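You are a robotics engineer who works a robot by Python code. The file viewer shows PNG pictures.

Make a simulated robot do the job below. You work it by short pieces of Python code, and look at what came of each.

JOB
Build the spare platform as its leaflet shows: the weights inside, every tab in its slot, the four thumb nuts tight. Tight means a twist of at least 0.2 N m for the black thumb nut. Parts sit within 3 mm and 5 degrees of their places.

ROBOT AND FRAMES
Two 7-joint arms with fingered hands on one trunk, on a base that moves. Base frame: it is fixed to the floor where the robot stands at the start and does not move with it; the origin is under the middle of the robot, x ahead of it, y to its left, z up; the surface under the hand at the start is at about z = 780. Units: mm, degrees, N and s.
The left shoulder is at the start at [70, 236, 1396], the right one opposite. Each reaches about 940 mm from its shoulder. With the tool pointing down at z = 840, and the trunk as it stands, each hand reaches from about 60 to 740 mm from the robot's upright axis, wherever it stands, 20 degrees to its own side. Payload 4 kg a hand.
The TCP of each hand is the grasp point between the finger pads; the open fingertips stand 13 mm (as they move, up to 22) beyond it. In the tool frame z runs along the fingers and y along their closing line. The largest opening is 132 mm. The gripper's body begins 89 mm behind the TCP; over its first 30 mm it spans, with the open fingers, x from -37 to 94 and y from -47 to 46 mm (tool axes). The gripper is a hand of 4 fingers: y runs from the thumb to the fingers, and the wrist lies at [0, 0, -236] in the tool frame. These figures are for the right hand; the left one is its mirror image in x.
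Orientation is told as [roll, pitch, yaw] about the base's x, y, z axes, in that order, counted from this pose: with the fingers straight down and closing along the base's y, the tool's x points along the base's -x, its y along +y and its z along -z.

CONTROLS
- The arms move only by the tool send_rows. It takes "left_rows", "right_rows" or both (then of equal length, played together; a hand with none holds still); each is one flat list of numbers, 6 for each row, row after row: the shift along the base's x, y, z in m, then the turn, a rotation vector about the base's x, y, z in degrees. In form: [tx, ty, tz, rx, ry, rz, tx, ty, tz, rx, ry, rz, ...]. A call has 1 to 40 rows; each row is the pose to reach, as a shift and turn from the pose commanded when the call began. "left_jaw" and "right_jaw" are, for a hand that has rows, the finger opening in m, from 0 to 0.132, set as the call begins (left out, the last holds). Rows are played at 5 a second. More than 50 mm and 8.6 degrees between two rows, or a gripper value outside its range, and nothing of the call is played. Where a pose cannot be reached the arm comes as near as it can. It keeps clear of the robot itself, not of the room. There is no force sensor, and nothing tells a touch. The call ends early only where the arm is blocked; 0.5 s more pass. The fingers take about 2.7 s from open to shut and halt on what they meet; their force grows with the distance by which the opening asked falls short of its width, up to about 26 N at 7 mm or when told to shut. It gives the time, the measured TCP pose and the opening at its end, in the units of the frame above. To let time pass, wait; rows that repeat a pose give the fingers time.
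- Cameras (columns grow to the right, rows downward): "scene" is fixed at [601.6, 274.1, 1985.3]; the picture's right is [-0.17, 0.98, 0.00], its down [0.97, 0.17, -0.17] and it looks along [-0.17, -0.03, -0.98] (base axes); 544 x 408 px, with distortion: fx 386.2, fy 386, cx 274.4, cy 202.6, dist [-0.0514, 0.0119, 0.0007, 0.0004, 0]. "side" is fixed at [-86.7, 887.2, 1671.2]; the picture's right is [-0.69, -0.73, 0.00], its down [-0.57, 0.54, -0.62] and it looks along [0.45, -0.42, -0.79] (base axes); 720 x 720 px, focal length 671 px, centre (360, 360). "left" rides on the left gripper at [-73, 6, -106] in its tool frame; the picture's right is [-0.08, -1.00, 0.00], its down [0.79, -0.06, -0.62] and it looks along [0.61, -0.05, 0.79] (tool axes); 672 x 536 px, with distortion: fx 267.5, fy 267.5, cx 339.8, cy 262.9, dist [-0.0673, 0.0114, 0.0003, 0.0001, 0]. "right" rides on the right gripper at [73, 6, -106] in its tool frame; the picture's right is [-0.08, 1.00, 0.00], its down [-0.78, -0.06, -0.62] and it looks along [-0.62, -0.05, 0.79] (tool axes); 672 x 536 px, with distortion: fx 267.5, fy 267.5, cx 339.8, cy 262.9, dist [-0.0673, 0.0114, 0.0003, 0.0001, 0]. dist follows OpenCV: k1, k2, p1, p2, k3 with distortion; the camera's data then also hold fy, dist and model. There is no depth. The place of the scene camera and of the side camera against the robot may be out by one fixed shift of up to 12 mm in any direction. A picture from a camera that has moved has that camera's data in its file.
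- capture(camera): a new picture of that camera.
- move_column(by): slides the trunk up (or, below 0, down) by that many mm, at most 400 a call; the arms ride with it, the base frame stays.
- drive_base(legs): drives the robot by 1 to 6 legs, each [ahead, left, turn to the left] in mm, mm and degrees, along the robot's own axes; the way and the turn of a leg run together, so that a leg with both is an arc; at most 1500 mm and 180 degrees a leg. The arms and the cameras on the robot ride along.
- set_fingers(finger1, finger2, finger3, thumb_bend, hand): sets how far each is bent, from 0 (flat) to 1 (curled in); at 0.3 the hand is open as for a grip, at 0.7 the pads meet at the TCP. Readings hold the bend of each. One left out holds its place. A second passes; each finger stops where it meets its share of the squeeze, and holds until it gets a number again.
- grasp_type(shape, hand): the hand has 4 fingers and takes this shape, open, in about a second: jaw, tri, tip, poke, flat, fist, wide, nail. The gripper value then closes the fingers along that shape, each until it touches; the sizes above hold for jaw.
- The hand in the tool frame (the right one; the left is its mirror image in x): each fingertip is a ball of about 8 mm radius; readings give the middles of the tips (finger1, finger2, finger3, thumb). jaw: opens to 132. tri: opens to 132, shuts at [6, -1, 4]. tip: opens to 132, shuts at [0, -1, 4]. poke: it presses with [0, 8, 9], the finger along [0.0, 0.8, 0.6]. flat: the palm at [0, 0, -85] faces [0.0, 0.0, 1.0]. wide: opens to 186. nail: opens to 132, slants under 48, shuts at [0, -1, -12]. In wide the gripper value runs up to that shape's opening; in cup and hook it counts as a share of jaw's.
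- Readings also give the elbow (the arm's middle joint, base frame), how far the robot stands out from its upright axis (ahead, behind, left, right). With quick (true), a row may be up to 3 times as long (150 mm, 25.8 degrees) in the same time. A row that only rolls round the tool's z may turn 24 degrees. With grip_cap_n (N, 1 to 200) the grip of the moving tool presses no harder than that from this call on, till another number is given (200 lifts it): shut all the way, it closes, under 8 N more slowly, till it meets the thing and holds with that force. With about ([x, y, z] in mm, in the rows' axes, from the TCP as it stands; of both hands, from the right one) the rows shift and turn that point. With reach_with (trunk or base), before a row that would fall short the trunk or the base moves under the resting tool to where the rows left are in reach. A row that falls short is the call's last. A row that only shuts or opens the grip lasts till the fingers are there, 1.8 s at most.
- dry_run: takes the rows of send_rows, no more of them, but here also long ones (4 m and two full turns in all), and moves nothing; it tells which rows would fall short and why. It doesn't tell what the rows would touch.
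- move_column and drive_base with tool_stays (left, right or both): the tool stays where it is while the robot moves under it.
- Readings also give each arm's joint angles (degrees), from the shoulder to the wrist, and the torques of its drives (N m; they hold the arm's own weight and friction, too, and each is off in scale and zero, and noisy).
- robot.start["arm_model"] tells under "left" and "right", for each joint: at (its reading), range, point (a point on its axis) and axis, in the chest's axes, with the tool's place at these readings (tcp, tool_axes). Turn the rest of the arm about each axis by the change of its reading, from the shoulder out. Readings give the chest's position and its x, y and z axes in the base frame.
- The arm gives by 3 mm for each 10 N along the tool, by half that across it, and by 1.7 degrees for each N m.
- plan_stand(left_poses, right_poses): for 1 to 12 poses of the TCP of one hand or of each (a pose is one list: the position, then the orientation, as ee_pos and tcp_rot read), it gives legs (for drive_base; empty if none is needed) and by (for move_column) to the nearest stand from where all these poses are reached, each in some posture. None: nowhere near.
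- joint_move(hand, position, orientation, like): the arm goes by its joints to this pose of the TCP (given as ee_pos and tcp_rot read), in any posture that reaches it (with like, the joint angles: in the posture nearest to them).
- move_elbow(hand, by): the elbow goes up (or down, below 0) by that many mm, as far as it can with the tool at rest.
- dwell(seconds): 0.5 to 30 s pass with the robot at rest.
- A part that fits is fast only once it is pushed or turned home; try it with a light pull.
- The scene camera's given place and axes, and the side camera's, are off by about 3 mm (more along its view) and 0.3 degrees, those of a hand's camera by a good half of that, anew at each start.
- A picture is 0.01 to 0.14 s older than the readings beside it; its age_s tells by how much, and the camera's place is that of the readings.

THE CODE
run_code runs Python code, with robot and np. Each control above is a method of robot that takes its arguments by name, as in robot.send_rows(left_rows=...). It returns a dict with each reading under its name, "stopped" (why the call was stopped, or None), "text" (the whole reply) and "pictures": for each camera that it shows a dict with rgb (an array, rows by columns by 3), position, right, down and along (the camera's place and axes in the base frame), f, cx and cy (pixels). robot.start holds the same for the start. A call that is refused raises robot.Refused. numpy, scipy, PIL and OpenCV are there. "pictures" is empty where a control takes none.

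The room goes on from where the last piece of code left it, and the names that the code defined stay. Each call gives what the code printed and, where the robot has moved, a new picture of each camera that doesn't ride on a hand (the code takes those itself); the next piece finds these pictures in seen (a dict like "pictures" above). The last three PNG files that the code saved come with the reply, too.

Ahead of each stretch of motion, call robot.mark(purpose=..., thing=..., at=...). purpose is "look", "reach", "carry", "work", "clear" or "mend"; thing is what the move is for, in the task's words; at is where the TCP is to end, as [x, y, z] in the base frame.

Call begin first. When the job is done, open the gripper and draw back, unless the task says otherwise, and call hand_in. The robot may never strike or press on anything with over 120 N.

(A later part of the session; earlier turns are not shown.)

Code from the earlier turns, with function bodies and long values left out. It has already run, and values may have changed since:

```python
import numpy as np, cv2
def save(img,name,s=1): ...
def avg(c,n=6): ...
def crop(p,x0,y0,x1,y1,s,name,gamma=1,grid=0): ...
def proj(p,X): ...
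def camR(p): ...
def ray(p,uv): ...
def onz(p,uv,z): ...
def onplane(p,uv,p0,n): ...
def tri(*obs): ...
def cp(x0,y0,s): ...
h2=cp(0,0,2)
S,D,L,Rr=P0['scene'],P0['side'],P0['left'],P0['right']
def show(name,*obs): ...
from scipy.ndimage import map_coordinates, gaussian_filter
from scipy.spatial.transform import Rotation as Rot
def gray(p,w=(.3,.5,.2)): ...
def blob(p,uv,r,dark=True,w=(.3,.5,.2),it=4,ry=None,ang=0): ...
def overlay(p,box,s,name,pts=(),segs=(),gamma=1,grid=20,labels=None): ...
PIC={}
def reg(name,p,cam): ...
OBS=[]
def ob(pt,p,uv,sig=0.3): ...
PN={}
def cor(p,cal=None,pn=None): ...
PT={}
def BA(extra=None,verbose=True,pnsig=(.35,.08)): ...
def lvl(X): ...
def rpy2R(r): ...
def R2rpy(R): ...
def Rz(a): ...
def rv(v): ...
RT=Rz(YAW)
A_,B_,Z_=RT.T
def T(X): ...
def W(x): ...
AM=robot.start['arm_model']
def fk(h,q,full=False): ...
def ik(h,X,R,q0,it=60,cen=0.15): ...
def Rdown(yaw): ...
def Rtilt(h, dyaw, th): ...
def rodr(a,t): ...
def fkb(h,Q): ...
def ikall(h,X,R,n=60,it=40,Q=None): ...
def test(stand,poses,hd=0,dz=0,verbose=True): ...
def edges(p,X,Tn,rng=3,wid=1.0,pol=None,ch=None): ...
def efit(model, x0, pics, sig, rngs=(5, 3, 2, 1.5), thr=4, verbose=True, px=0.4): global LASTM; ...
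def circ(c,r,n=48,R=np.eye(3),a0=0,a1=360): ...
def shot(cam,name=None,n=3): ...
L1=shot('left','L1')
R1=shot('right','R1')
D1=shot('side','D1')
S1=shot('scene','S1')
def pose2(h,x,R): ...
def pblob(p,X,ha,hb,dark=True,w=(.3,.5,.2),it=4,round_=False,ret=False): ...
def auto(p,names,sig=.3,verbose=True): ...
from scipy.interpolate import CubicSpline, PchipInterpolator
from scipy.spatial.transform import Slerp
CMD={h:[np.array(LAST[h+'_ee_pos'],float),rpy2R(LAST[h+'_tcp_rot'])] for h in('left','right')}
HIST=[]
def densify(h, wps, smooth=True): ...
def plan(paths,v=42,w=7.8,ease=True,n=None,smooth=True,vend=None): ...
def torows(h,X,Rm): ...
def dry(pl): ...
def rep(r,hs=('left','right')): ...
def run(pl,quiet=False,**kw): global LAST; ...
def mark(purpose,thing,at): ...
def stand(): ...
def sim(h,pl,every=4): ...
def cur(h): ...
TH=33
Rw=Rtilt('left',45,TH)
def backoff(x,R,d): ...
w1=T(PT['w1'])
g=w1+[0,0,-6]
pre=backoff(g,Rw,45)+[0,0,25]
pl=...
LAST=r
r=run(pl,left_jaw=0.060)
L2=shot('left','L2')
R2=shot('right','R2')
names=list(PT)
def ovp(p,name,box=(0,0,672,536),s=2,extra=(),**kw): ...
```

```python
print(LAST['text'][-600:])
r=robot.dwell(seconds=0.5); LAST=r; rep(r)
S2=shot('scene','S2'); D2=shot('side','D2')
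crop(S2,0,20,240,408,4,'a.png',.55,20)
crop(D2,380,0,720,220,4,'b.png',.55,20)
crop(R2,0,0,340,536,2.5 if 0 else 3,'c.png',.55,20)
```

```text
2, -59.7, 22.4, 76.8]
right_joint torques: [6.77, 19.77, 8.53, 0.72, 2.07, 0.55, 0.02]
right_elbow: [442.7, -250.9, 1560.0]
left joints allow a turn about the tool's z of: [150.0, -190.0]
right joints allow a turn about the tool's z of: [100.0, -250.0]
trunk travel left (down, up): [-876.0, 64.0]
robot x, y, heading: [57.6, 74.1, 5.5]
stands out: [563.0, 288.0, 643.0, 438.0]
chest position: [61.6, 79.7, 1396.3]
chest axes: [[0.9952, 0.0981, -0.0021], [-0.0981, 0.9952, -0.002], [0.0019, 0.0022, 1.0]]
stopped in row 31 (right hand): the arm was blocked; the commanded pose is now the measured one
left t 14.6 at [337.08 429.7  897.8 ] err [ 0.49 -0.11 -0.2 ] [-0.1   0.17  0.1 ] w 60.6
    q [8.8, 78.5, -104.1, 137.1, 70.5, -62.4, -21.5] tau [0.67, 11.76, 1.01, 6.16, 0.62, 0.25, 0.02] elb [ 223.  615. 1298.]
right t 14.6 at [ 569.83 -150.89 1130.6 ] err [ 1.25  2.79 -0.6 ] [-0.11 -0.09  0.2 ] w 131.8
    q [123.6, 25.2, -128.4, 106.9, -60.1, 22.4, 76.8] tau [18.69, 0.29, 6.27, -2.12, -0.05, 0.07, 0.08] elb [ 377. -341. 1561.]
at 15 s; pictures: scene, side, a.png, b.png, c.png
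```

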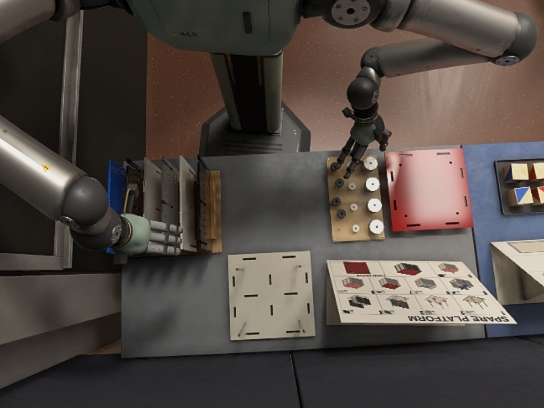

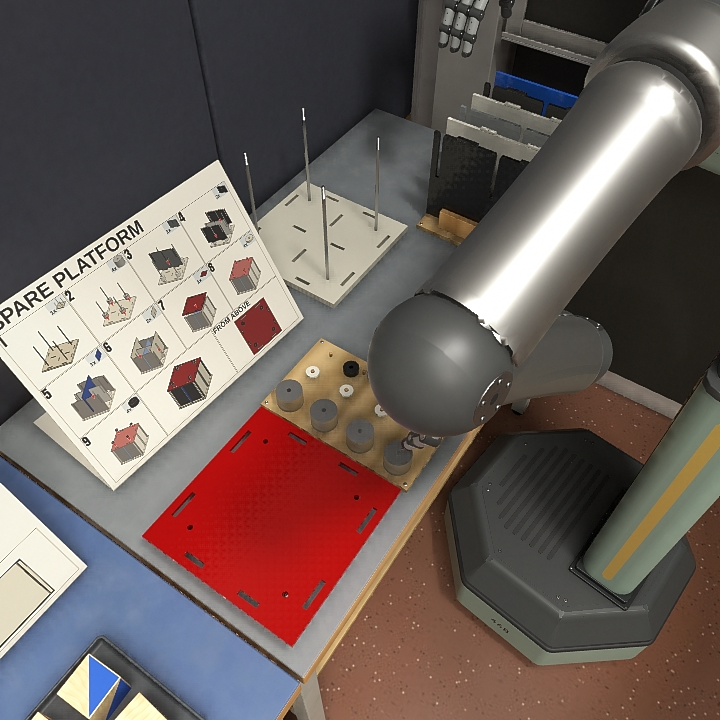

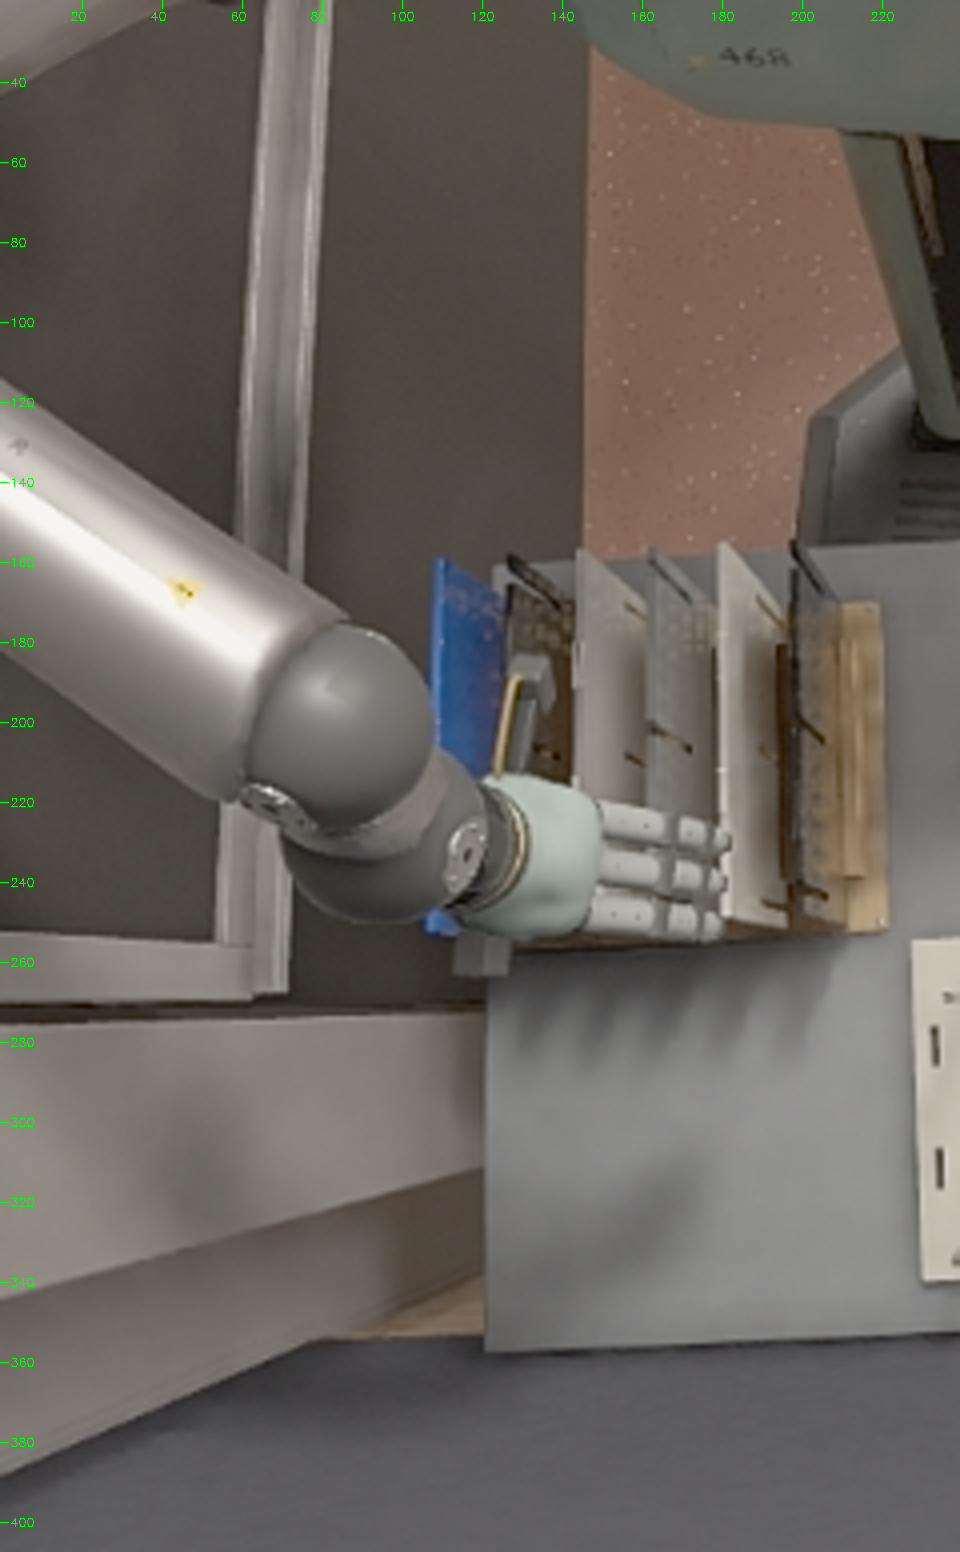

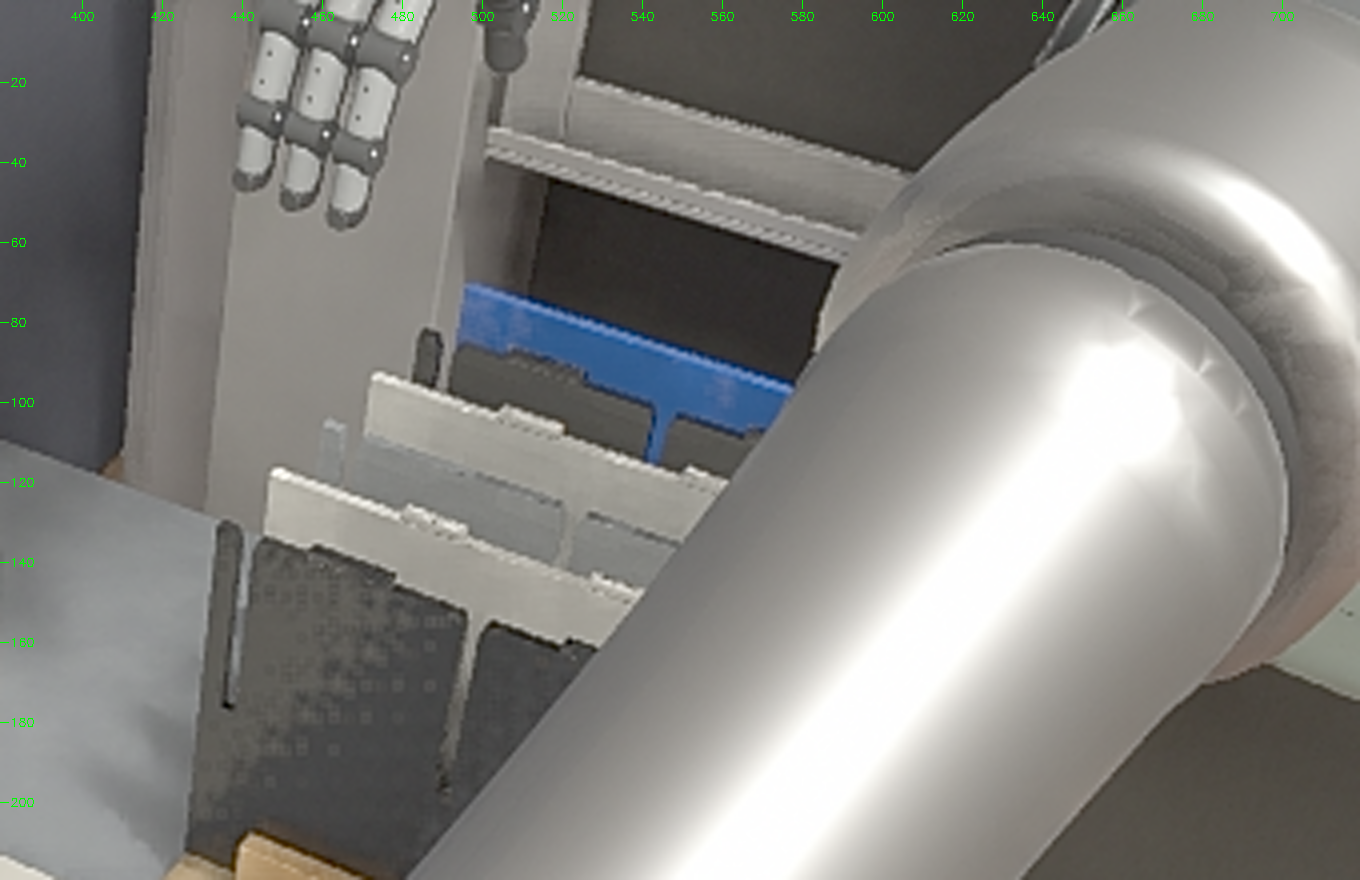

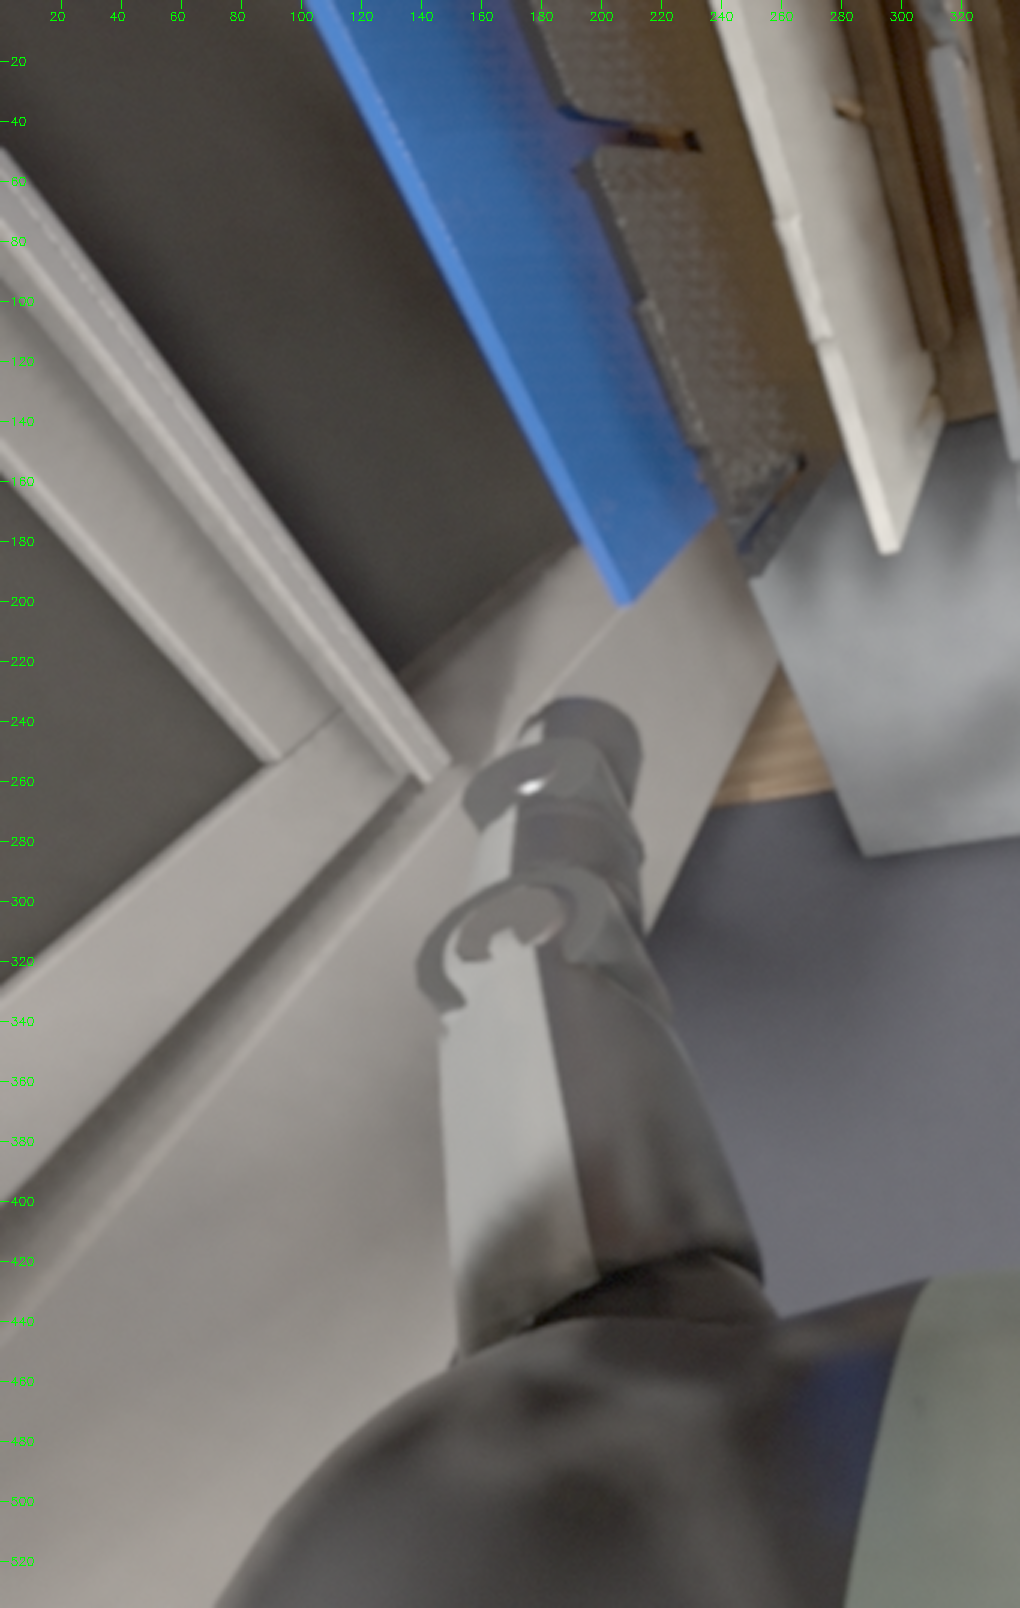

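```python
def vline(*obs):
    # vertical line from one pixel in each of two pictures
    A=[];b=[]
    for p,uv in obs:
        q=cor(p); d=ray(q,uv)[0]; n=np.array([-d[1],d[0]]); n/=np.linalg.norm(n); A.append(n); b.append(n@q['position'][:2])
    x=np.linalg.lstsq(np.array(A),np.array(b),rcond=None)[0]; return T([x[0],x[1],0])
print('pillar near edge',vline((S2,[60,274.5]),(D2,[490.5,60])))
print('pillar far edge',vline((S2,[60,328]),(D2,[435,80])))
print('sill end',T(tri((cor(S2),np.array([71.5,267.5])),(cor(D2),np.array([501,35.])),(cor(R2),np.array([149,255.])))[0]))
Rb,o=stand()
for h in AM:
    x,r_,pts,axs=fk(h,LAST[h+'_joint angles'],True); print(h,np.round(T(pts@Rb.T+o)),T(Rb@x+o))
crop(L1,400,0,672,536,2.5 if 0 else 3,'a.png',.5,20)
crop(Rr,0,0,300,536,3,'b.png',.5,20)
```

```text
pillar near edge [ 640.24 -386.05    0.  ]
pillar far edge [ 768.74 -395.08    0.  ]
sill end [ 622.82 -376.2  1008.52]
left [[ 159.  209. 1398.]
 [ 168.  281. 1398.]
 [ 184.  382. 1378.]
 [ 218.  612. 1300.]
 [ 165.  396. 1127.]
 [ 232.  362. 1107.]
 [ 255.  376. 1059.]] [330.89 423.97 901.13]
right [[ 117. -113. 1397.]
 [ 108. -186. 1397.]
 [ 180. -240. 1449.]
 [ 371. -346. 1561.]
 [ 531. -146. 1444.]
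 [ 560. -157. 1372.]
 [ 560. -157. 1317.]] [ 560.27 -157.35 1135.12]
at 15 s; pictures: a.png, b.png
```

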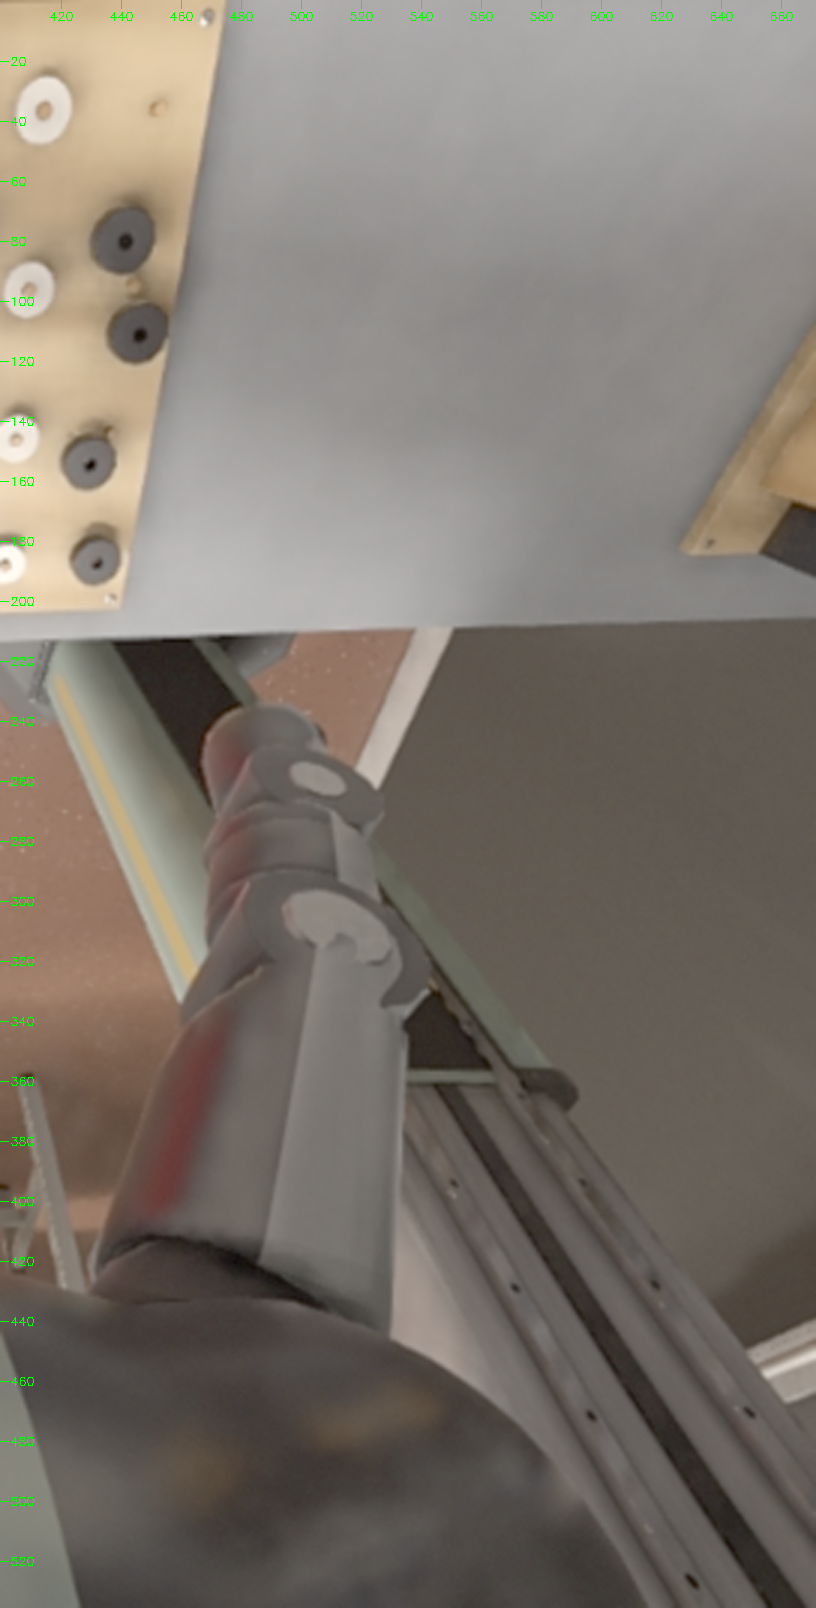

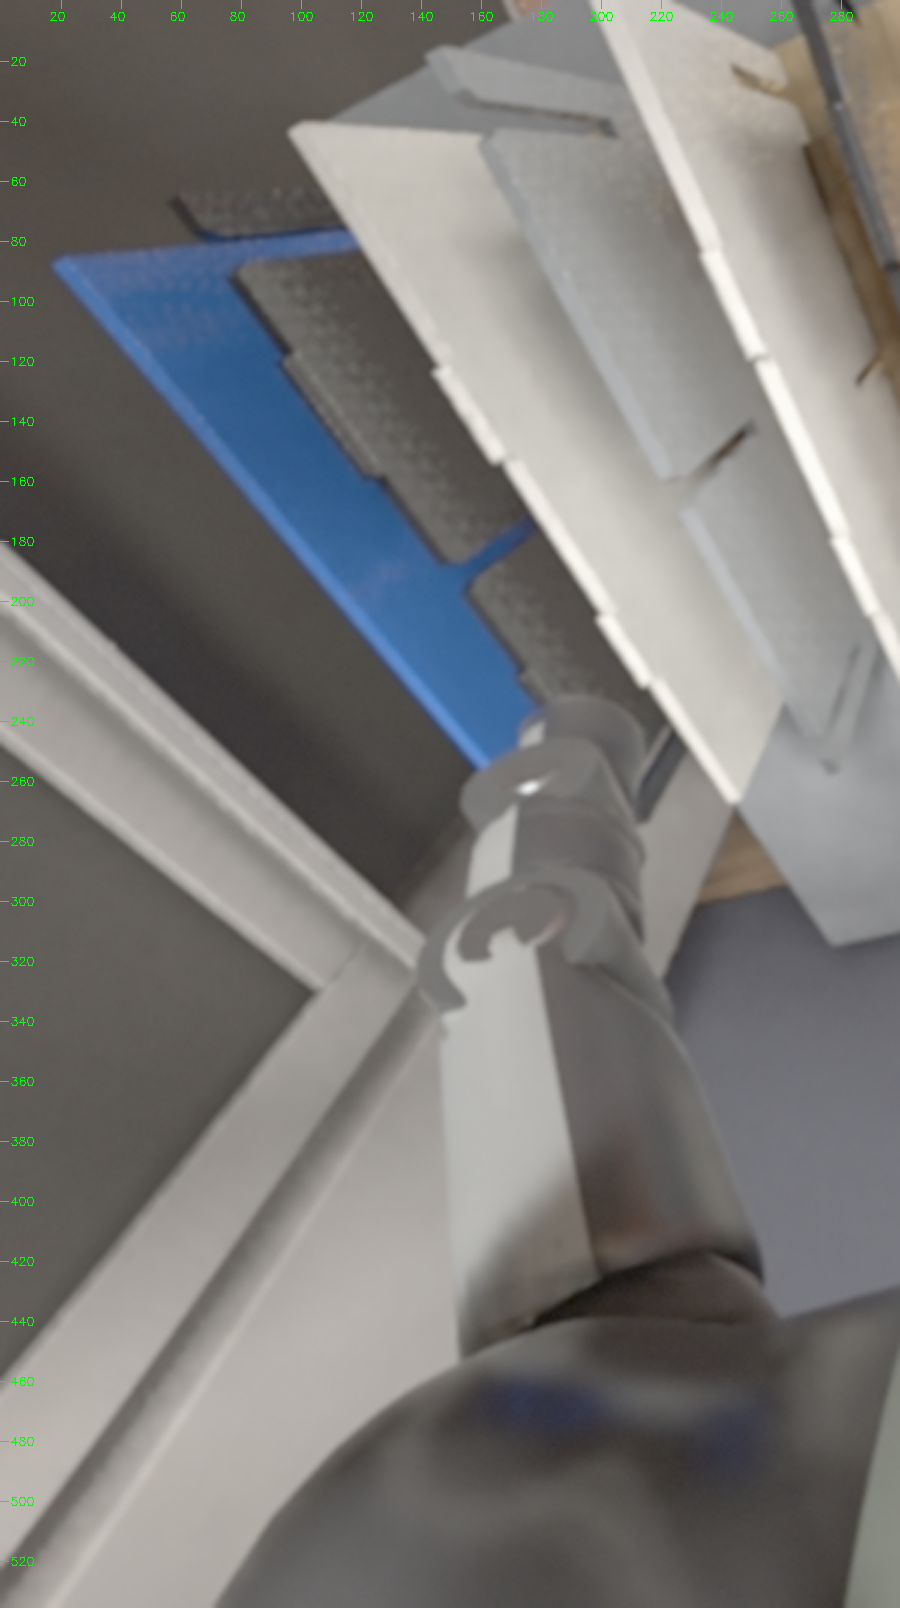

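```python
for h in CMD: CMD[h]=[np.array(LAST[h+'_ee_pos'],float),rpy2R(LAST[h+'_tcp_rot'])]
L2=shot('left','L2'); R2=shot('right','R2')
for p in(L2,R2): print(p['name'],(p['position']-p['tcp'])@p['Rt'],(camR(p)@p['Rt']).ravel()*100)
auto(L2,['w1','w2','n1','n2','n3','n4','lhNR','lhFR','wa1','wa2','wa3'],.4)
auto(R2,['Lnr','Lnl','Snr','Snl','Sfr','Sfl'])
auto(D2,['Lnr','Lnl','Snr','Snm','Snl','Lmr','Lml','Sfm','Sfr','Lfr'],.2)
sd=BA(lvl,pnsig=(.8,.1)); print(PN)
for k in['w1','w2','w3','w4','tFRr','tNLr','Snm','Sfm']: print(k,T(PT[k]),sd[k])
q=cor(L2)
for k in['w1','w2']:
    x=efit(lambda x,p:circ(x[:3],x[3]),[*PT[k],21],[q],[1,1,1,2],rngs=(3,2,1.5)); print(T(x[:3]))
c=PT['w1']
overlay(L2,(150,0,450,260),5,'a.png',segs=[proj(q,circ(c,21)[0]),proj(q,circ(c-[0,0,30],21)[0]),proj(q,circ(c,3.5)[0]),proj(q,circ(PT['wa1'],11)[0]),proj(q,circ(PT['n2'],13)[0])],gamma=.6)
```

```text
L2 [ -73.47    6.46 -103.75] [ -7.45 -99.72   0.2   78.43  -5.98 -61.75  61.59  -4.44  78.66]
R2 [  73.44    5.81 -106.73] [ -7.82  99.69   0.12 -78.52  -6.09 -61.63 -61.43  -4.91  78.75]
L2 w1[-0.3  0.5] w2[-0.  -0.1] n1[1.5 2.4] n2[0.7 1.2] n3[0.5 0.5] n4[0.2 0.1] lhNR[-0.7 -0.1] lhFR[-0.4 -0.5] wa1[0.4 0.9]X wa2[0.6 0.4]X wa3[ 0.1 -0.1]X
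R2 Lnr[-0.1 -1. ] Lnl[-0.6 -0.9] Snr[-0.5 -0.6] Snl[-0.5 -0.4] Sfr[-0.6 -0.9] Sfl[-0.4 -0.4]
D2 Lnr[ 0.2 -0.1] Lnl[ 0.1 -0.2] Snr[0.6 0.2]X Snm[-0.6 -0. ]X Snl[0.  0.1] Lmr[-0.5  0.3]X Lml[ 0.  -0.1] Sfm[-0.  0.] Sfr[-0.8 -0.2]X Lfr[ 0.1 -0.2]
cost 36.313621943340706 412
scene [ 0.51  0.13  1.61 -0.21 -0.11  0.14] +- [1.78 1.78 2.72 0.12 0.1  0.08]
side [ 0.02 -0.21  2.34 -0.17  0.11  0.  ] +- [1.71 1.78 2.81 0.08 0.08 0.08]
left [-1.07  0.3  -1.58 -0.07  0.04  0.05] +- [0.66 1.01 0.99 0.1  0.09 0.08]
right [-0.95  0.27  1.31 -0.05  0.04  0.02] +- [1.05 0.94 1.34 0.09 0.09 0.08]
shift [ 3.03  1.26 -7.8 ] +- [2.24 2.11 2.9 ]
  big Lnl R0 [-0.68  0.09]
{'L0': array([-0.43,  0.3 ,  0.48, -0.07,  0.01,  0.02]), 'R0': array([-0.59, -0.02,  0.25, -0.01, -0.03,  0.06]), 'L1': array([-0.05, -0.38, -0.38,  0.05, -0.02,  0.01]), 'R1': array([-0.03, -0.28, -0.14,  0.03,  0.01, -0.03]), 'L2': array([ 0.03,  0.22, -0.34, -0.03,  0.04,  0.  ]), 'R2': array([ 0.19,  0.43,  0.09, -0.05,  0.05, -0.01])}
w1 [342.39 446.16 818.57] [0.72 0.64 1.45]
w2 [408.65 446.   818.54] [0.72 0.64 1.46]
w3 [474.5  445.9  818.54] [0.75 0.65 1.46]
w4 [540.43 446.09 818.55] [0.81 0.67 1.46]
tFRr [805.68  37.13 998.44] [1.57 1.14 1.43]
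tNLr [646.35 196.09 998.31] [1.24 1.02 1.44]
Snm [680.55 116.74 793.62] [1.18 0.88 1.56]
Sfm [770.38 116.8  793.59] [1.33 0.9  1.56]
fit [235.09 511.   818.66  20.98] +- [0.43 0.56 0.72 0.13] n [48] med px 0.07
[342.46 446.22 818.66]
fit [299.66 525.43 818.49  20.95] +- [0.63 0.52 0.59 0.12] n [44] med px 0.07
[408.62 445.98 818.49]
at 15 s; pictures: a.png
```

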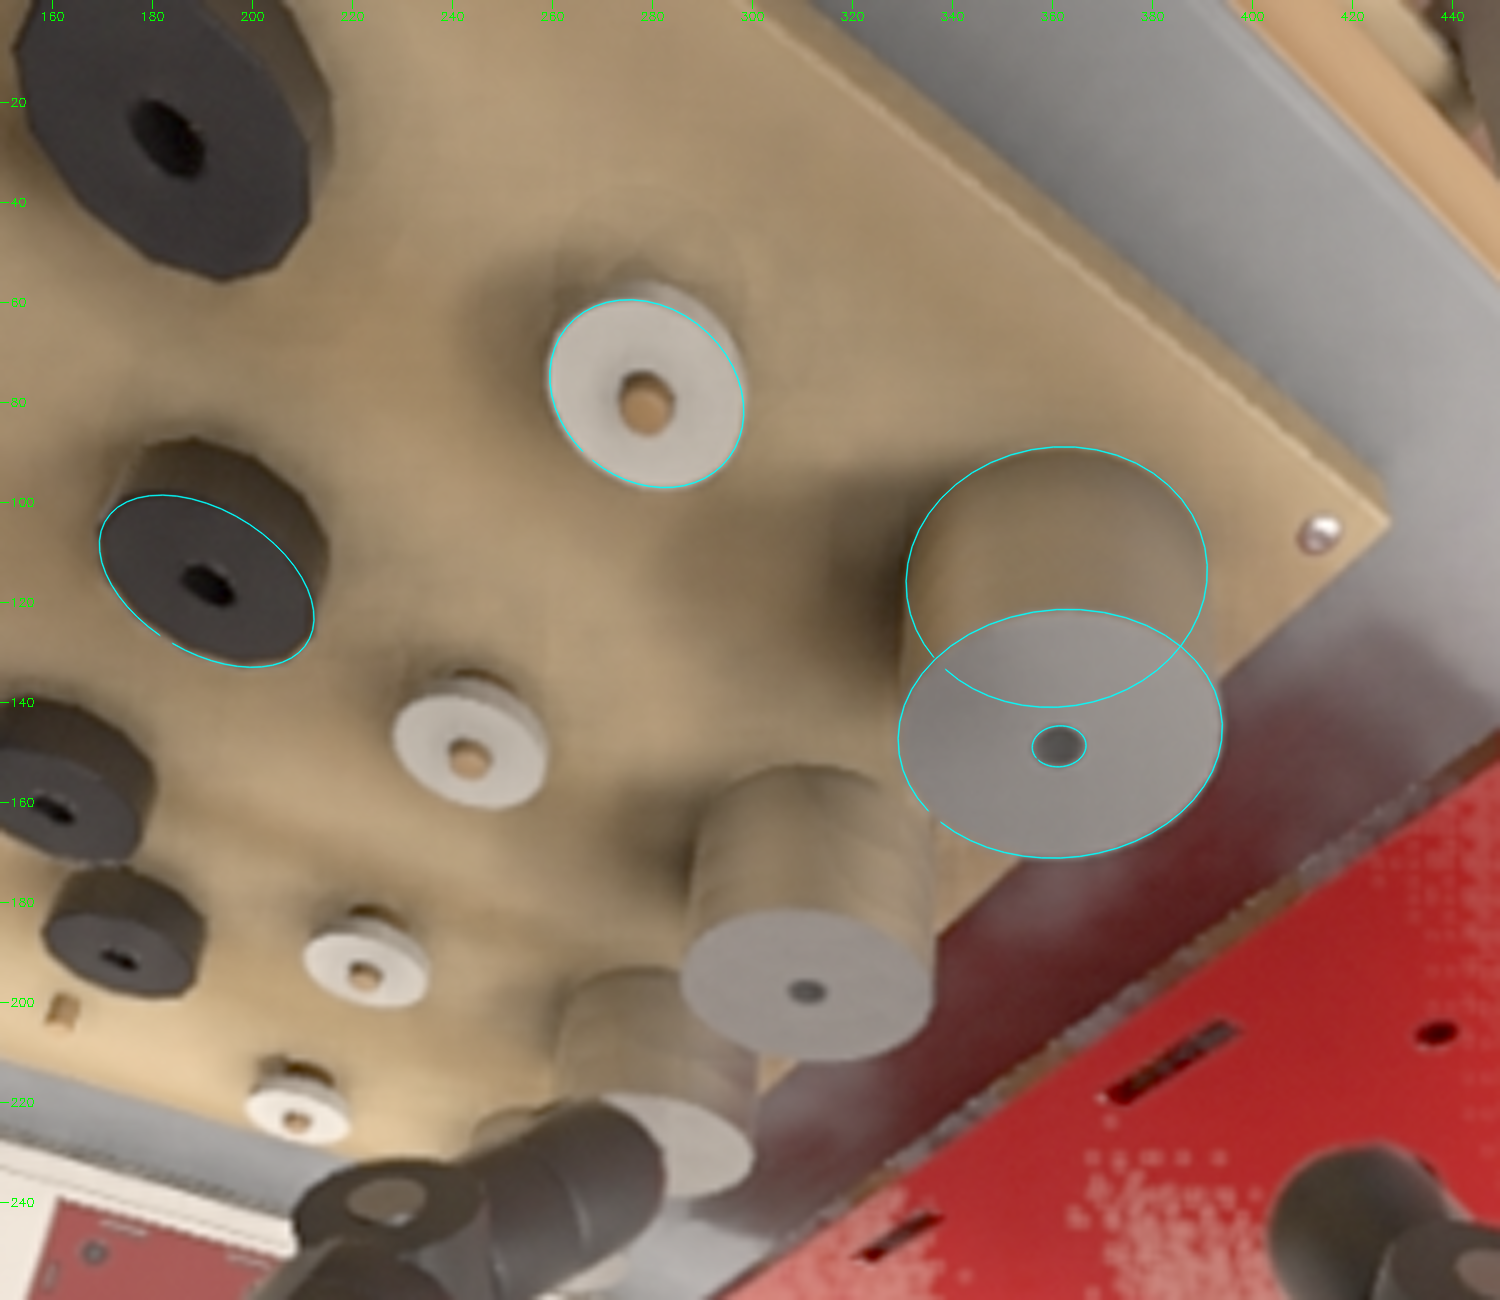

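```python
CAMT={'left':(np.array([-73.3,6,-105.3]),None),'right':(np.array([73,6.3,-106.3]),None)}
def camtool(h):
    ps=[p for p in PIC.values() if p['cam']==h and 'tcp' in p]
    pos=np.mean([(p['position']-p['tcp'])@p['Rt'] for p in ps],0); R=np.mean([camR(p)@p['Rt'] for p in ps],0)
    return pos,R
def toolcam(p):
    # the picture as a camera in tool coordinates
    pos,R=camtool(p['cam']); q=dict(p); q['position']=pos; q['right'],q['down'],q['along']=R; q['name']=None
    return cor(q)
tq=toolcam(L2)
print('thumb joints',onplane(tq,[h2(899,511),h2(1033,621)],[-9,0,0],[1,0,0]))
print('finger joints',onplane(tq,[h2(452,481),h2(364,584)],[-9,0,0],[1,0,0]))
print('outer finger joints',onplane(tq,[h2(173,406),h2(196,495)],[-32,0,0],[1,0,0]))
print('tips',L2['tips'])
for uv,t in [(h2(847,497),L2['tips'][3]),(h2(533,478),L2['tips'][1])]:
    print(proj(tq,t),uv)
TH=31
def Rw_(d,th=TH,roll=4): # fingers' side lifted by roll
    dv=W([np.cos(np.radians(d)),np.sin(np.radians(d)),0]); return rv(-roll*dv)@Rtilt('left',d,th)
Rw=Rw_(45); TIPC=np.array([0,-1.2,4.3])
def wgrasp(k,R): return T(PT[k])+[0,0,-8]-T(R@TIPC)
g=wgrasp('w1',Rw); print(g,[np.round(g+T(Rw@t)) for t in L2['tips']])
for t in[[0,-53,-10],[0,-60,-40],[0,52,-10],[-94,6,-89]]: print(t,np.round(g+T(Rw@np.array(t))))
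pl=plan({'left':[(g+[0,0,40],Rw),(g,Rw)],'right':[((575,-105,1160),None)]},v=18,w=5)
print(len(pl['left'][0])); sim('left',pl); sim('right',pl,8); print(dry(pl))
```

```text
thumb joints [[ -9.   -46.85 -11.82]
 [ -9.   -61.75 -43.51]]
finger joints [[ -9.    51.17 -10.92]
 [ -9.    55.55 -42.92]]
outer finger joints [[-32.    89.95 -26.56]
 [-32.    68.15 -50.81]]
tips [[-22.5 102.6 -12. ]
 [  0.4  38.1   4.7]
 [ 23.1 102.9 -11.4]
 [  0.4 -40.5   4. ]]
[[421.17 250.55]] [423. 248.]
[[265.67 240.05]] [266.  238.5]
[341.49 443.93 814.33] [array([396., 353., 820.]), array([371., 419., 813.]), array([423., 382., 843.]), array([315., 474., 808.])]
[0, -53, -10] [300. 478. 819.]
[0, -60, -40] [283. 473. 844.]
[0, 52, -10] [374. 404. 827.]
[-94, 6, -89] [255. 352. 843.]
8
0 [338. 432. 896.] [  11.   81. -103.  136.   59.  -63.   -9.] 0.0 elb [ 220.  617. 1317.]
4 [341. 444. 845.] [  10.   75. -101.  126.   55.  -65.    9.] 0.0 elb [ 225.  605. 1280.]
7 [341. 444. 814.] [  10.   72. -100.  120.   49.  -63.   15.] 0.0 elb [ 227.  598. 1264.]
0 [ 570. -148. 1132.] [ 123.   23. -128.  104.  -60.   23.   77.] 0.0 elb [ 379. -334. 1558.]
7 [ 575. -105. 1160.] [ 124.   18. -124.  102.  -62.   27.   80.] 0.0 elb [ 386. -304. 1572.]
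every row is in reach
left fingertips at the last pose, as now bent (base frame): [[307.0, 430.0, 820.0], [267.0, 489.0, 813.0], [326.0, 464.0, 844.0], [201.0, 530.0, 808.0]]
right fingertips at the last pose, as now bent (base frame): [[552.0, 94.0, 1156.0], [575.0, 96.0, 1156.0], [598.0, 99.0, 1156.0], [591.0, -52.0, 1158.0]]
at 15 s; pictures: scene, side
```

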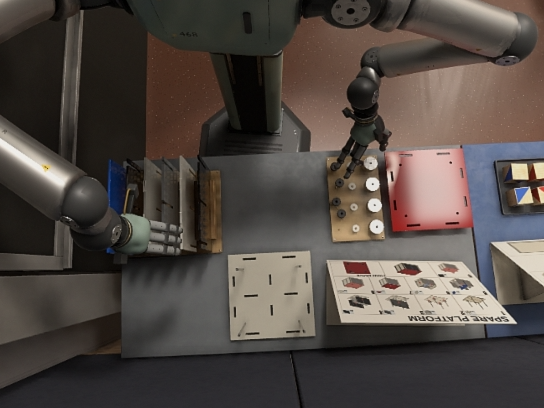

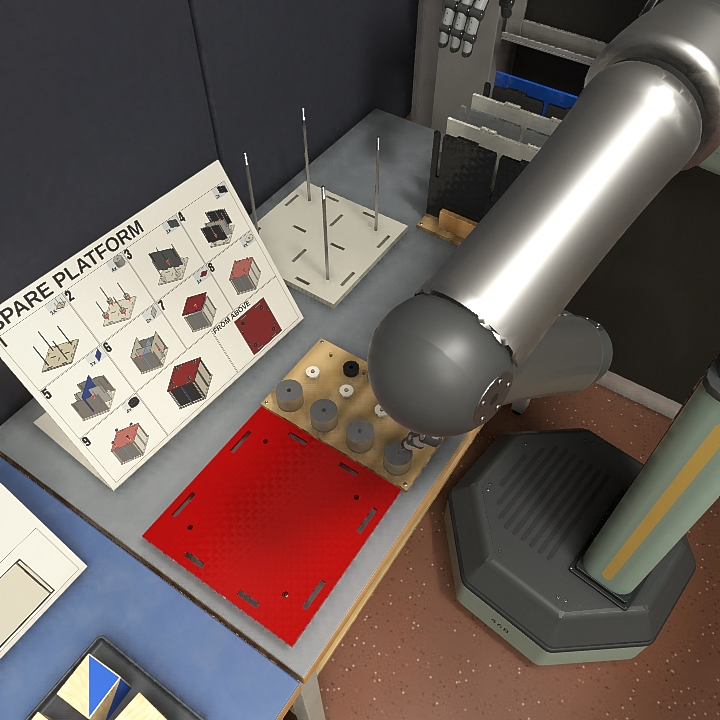

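```python
mark('reach','weight',g)
r=run(pl,right_jaw=0.022)
print(r['right_fingertips'])
L3=shot('left','L3'); R3=shot('right','R3')
q=cor(L3); c=PT['w1']
x=efit(lambda x,p:circ(x[:3],21),c,[q],[2,2,2],rngs=(4,2,1.5)); print(T(x[:3]),'tool',(x[:3]-L3['tcp'])@L3['Rt'])
overlay(L3,(200,100,500,340),4,'a.png',segs=[proj(q,circ(c,21)[0]),proj(q,circ(c-[0,0,30],21)[0]),proj(q,circ(c,3.5)[0])],gamma=.6)
ovp(R3,'b.png',gamma=.7)
```

```text
left t 17.3 at [340.78 442.39 814.3 ] err [-0.71 -1.53 -0.03] [ 0.22 -0.48 -0.22] w 60.6
    q [7.6, 70.1, -100.7, 120.2, 58.5, -63.3, 6.8] tau [1.16, 10.72, 1.04, 5.36, 0.8, 0.04, 0.0] elb [ 226.  596. 1248.]
right t 17.3 at [ 573.31 -107.59 1161.1 ] err [-1.69 -2.59  1.1 ] [0. 0. 0.] w 23.2
    q [122.6, 21.3, -120.8, 104.2, -65.6, 24.8, 79.5] tau [19.41, 2.16, 6.59, -1.65, -0.07, 0.07, 0.0] elb [ 391. -318. 1564.]
[[22.8, 17.2, 5.7], [0.1, 16.6, 5.7], [-23.5, 18.1, 5.1], [0.1, -21.0, 3.0]]
fit [234.8  509.58 818.33] +- [0.16 0.33 0.15] n [44] med px 0.05
[341.86 444.9  818.33] tool [ 4.29 -0.72 -2.17]
at 17 s; pictures: scene, side, a.png, b.png
```

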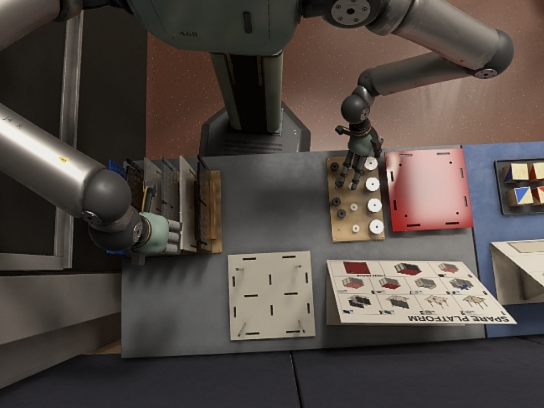

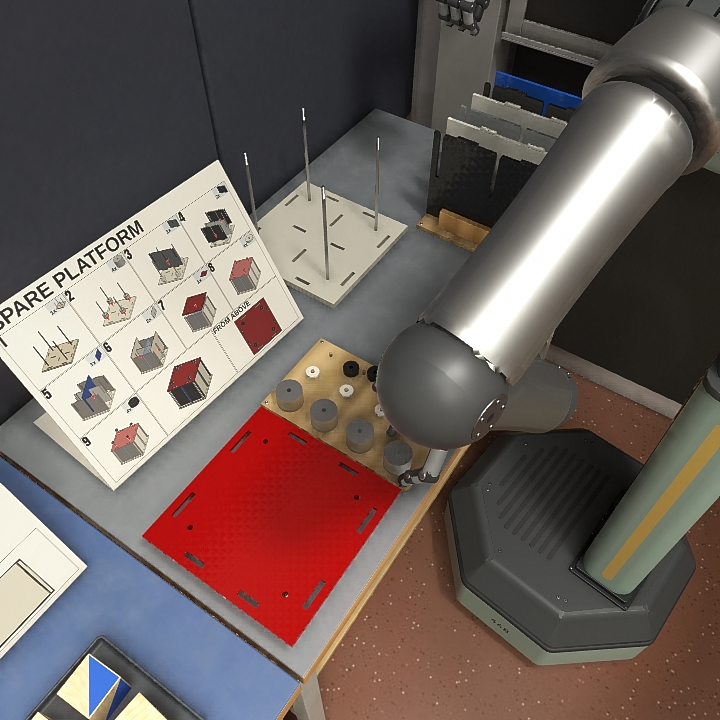

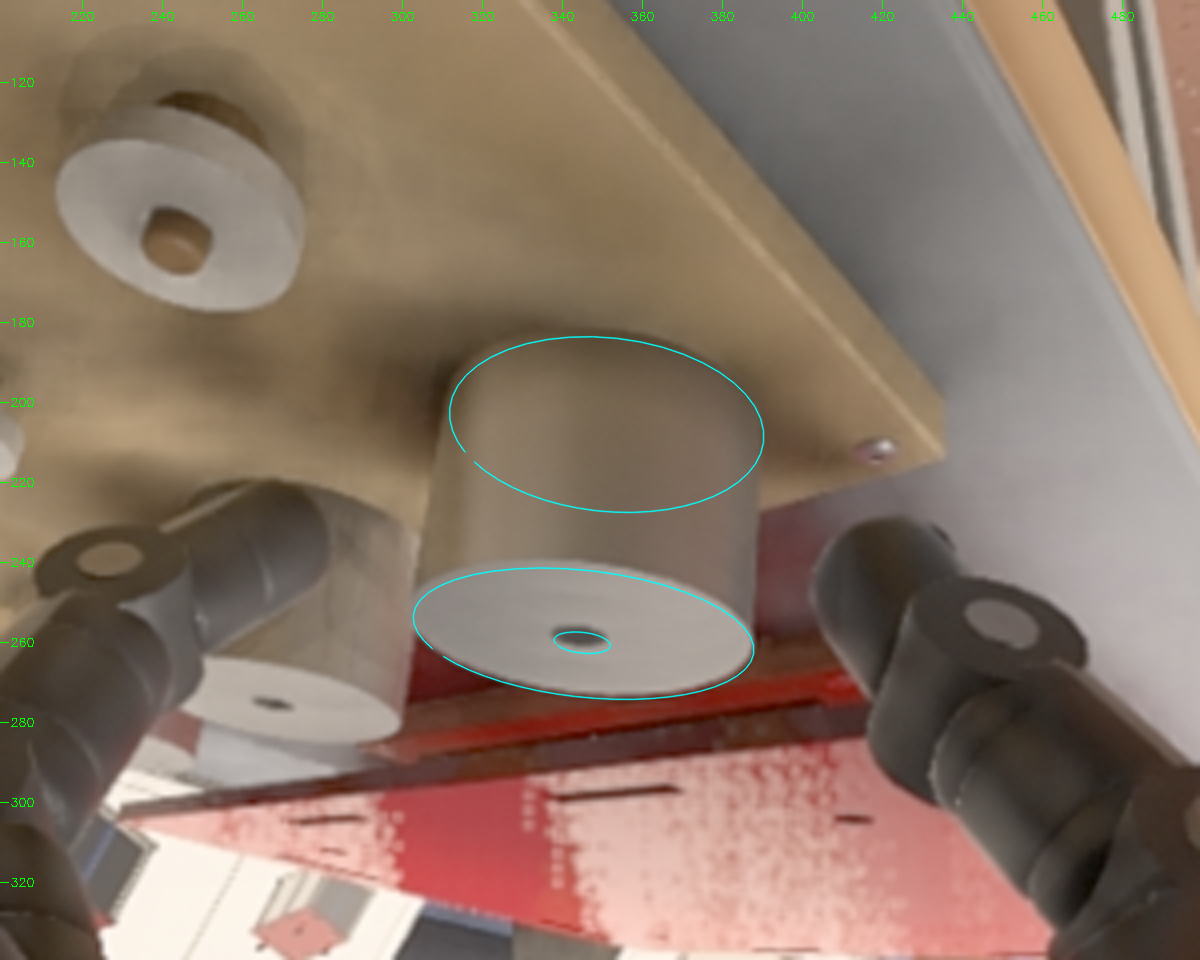

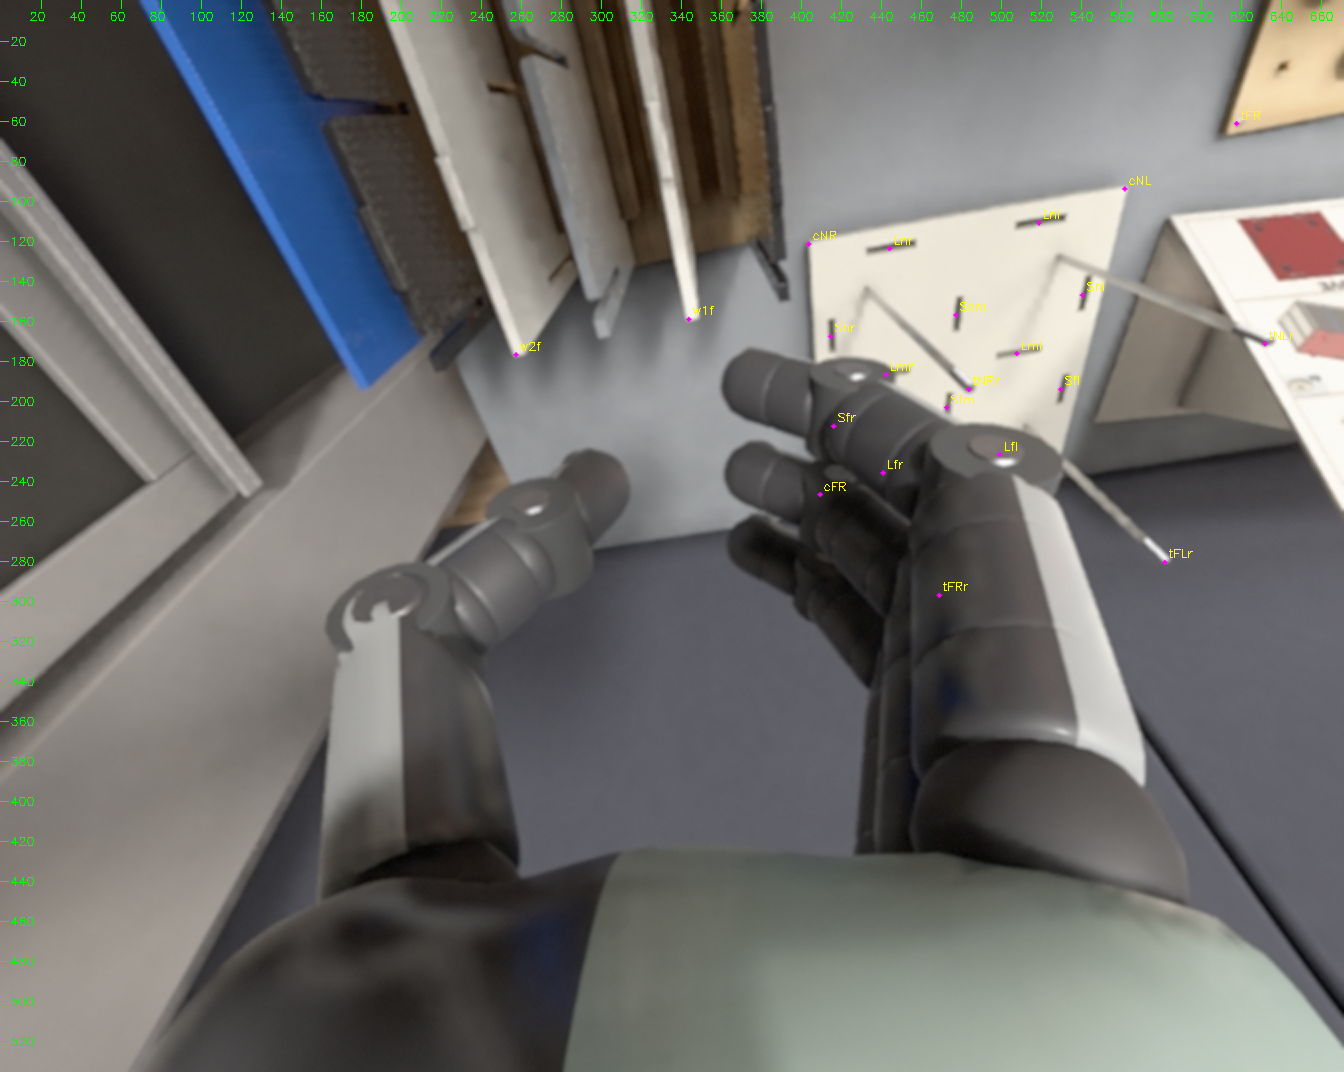

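```python
def cylmodel(R0,r=21,H=30):
    def m(x,p):
        R=rv(np.r_[x[3:5],0]@R0.T)@R0; c=x[:3]
        v=(p['position']-c)@R; az=np.degrees(np.arctan2(v[1],v[0])); hw=np.degrees(np.arccos(r/np.hypot(v[0],v[1])))
        X1,T1=circ(c,r,48,R); X2,T2=circ(c-H*R[:,2],r,20,R,az-hw+10,az+hw-5)
        Xs=[X1,X2]; Ts=[T1,T2]
        for s in(-1,1):
            a=np.radians(az+s*hw); e=c+r*(np.cos(a)*R[:,0]+np.sin(a)*R[:,1])
            Xs.append(e-np.linspace(19,H-2,8)[:,None]*R[:,2]); Ts.append(np.tile(R[:,2],(8,1)))
        return np.vstack(Xs),np.vstack(Ts)
    return m
def inhand_w(p,x0=None,name=None):
    tq=toolcam(p); R0=p['Rt'].T@RT
    if x0 is None: x0=np.r_[TIPC+8*R0[:,2],0,0]
    m=cylmodel(R0); x=efit(m,x0,[tq],[3,3,3,3,3],rngs=(7,4,2,1.5),thr=2)
    R=rv(np.r_[x[3:5],0]@R0.T)@R0
    if name: overlay(p,(240,130,440,330),5,name,pts=proj(tq,m(x,tq)[0]),gamma=.6)
    return x[:3],R[:,2]
c,ax=inhand_w(L3); print('off (table axes)',T(L3['Rt']@(c-TIPC))-[0,0,8])
def hold(h,n=1): return {h:(np.array([CMD[h][0]]*n),np.array([CMD[h][1]]*n))}
off=T(L3['Rt']@(c-TIPC))-[0,0,8]; off[2]=0
r=run(plan({'left':[(cur('left')+off,None)]},n=1),left_jaw=0.0)
print(r['left_fingertips'])
```

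```text
fit [ 4.26 -1.22 -1.84  0.13 -0.25] +- [0.15 0.07 0.22 0.15 0.15] n [81] med px 0.05
off (table axes) [-0.1   0.7  -0.56]
left t 18.8 at [340.34 444.96 813.9 ] err [-1.06  0.33 -0.43] [ 0.28 -0.41 -0.27] w 35.1
    q [7.6, 70.3, -100.6, 120.1, 57.9, -63.3, 7.3] tau [2.02, 10.72, 1.33, 5.77, 0.85, 0.03, -0.01] elb [ 226.  598. 1249.]
[[-22.9, 98.3, -8.1], [0.7, 23.6, 5.7], [23.0, 99.1, -9.0], [-0.3, -28.3, 3.6]]
at 19 s; pictures: scene, side
```

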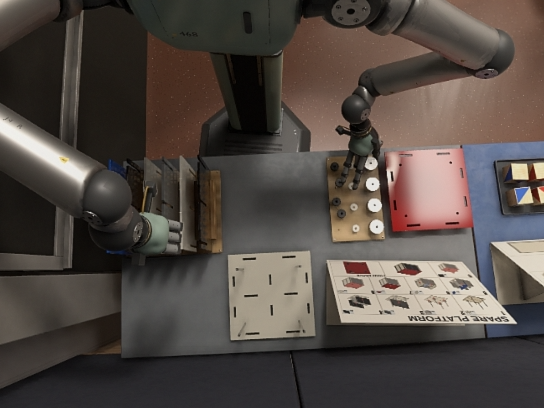

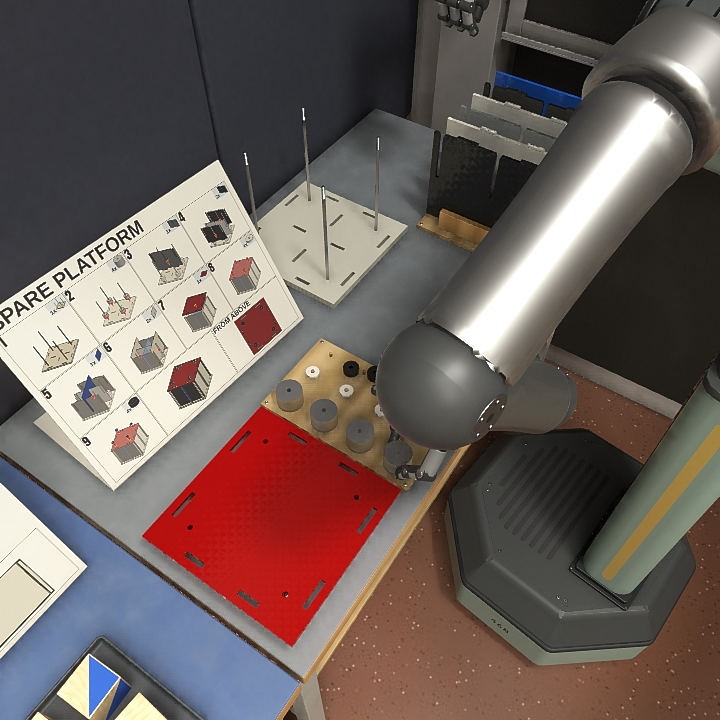

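```python
L4=shot('left','L4'); c,ax=inhand_w(L4,name='a.png'); print(c,T(L4['Rt']@ax))
crop(L4,200,130,500,340,4,'b.png',.6,20)
```

```text
fit [ 3.28 -0.03 -3.12  0.18 -0.17] +- [0.15 0.06 0.21 0.15 0.15] n [78] med px 0.08
[ 3.28 -0.03 -3.12] [-0. -0.  1.]
at 19 s; pictures: a.png, b.png
```

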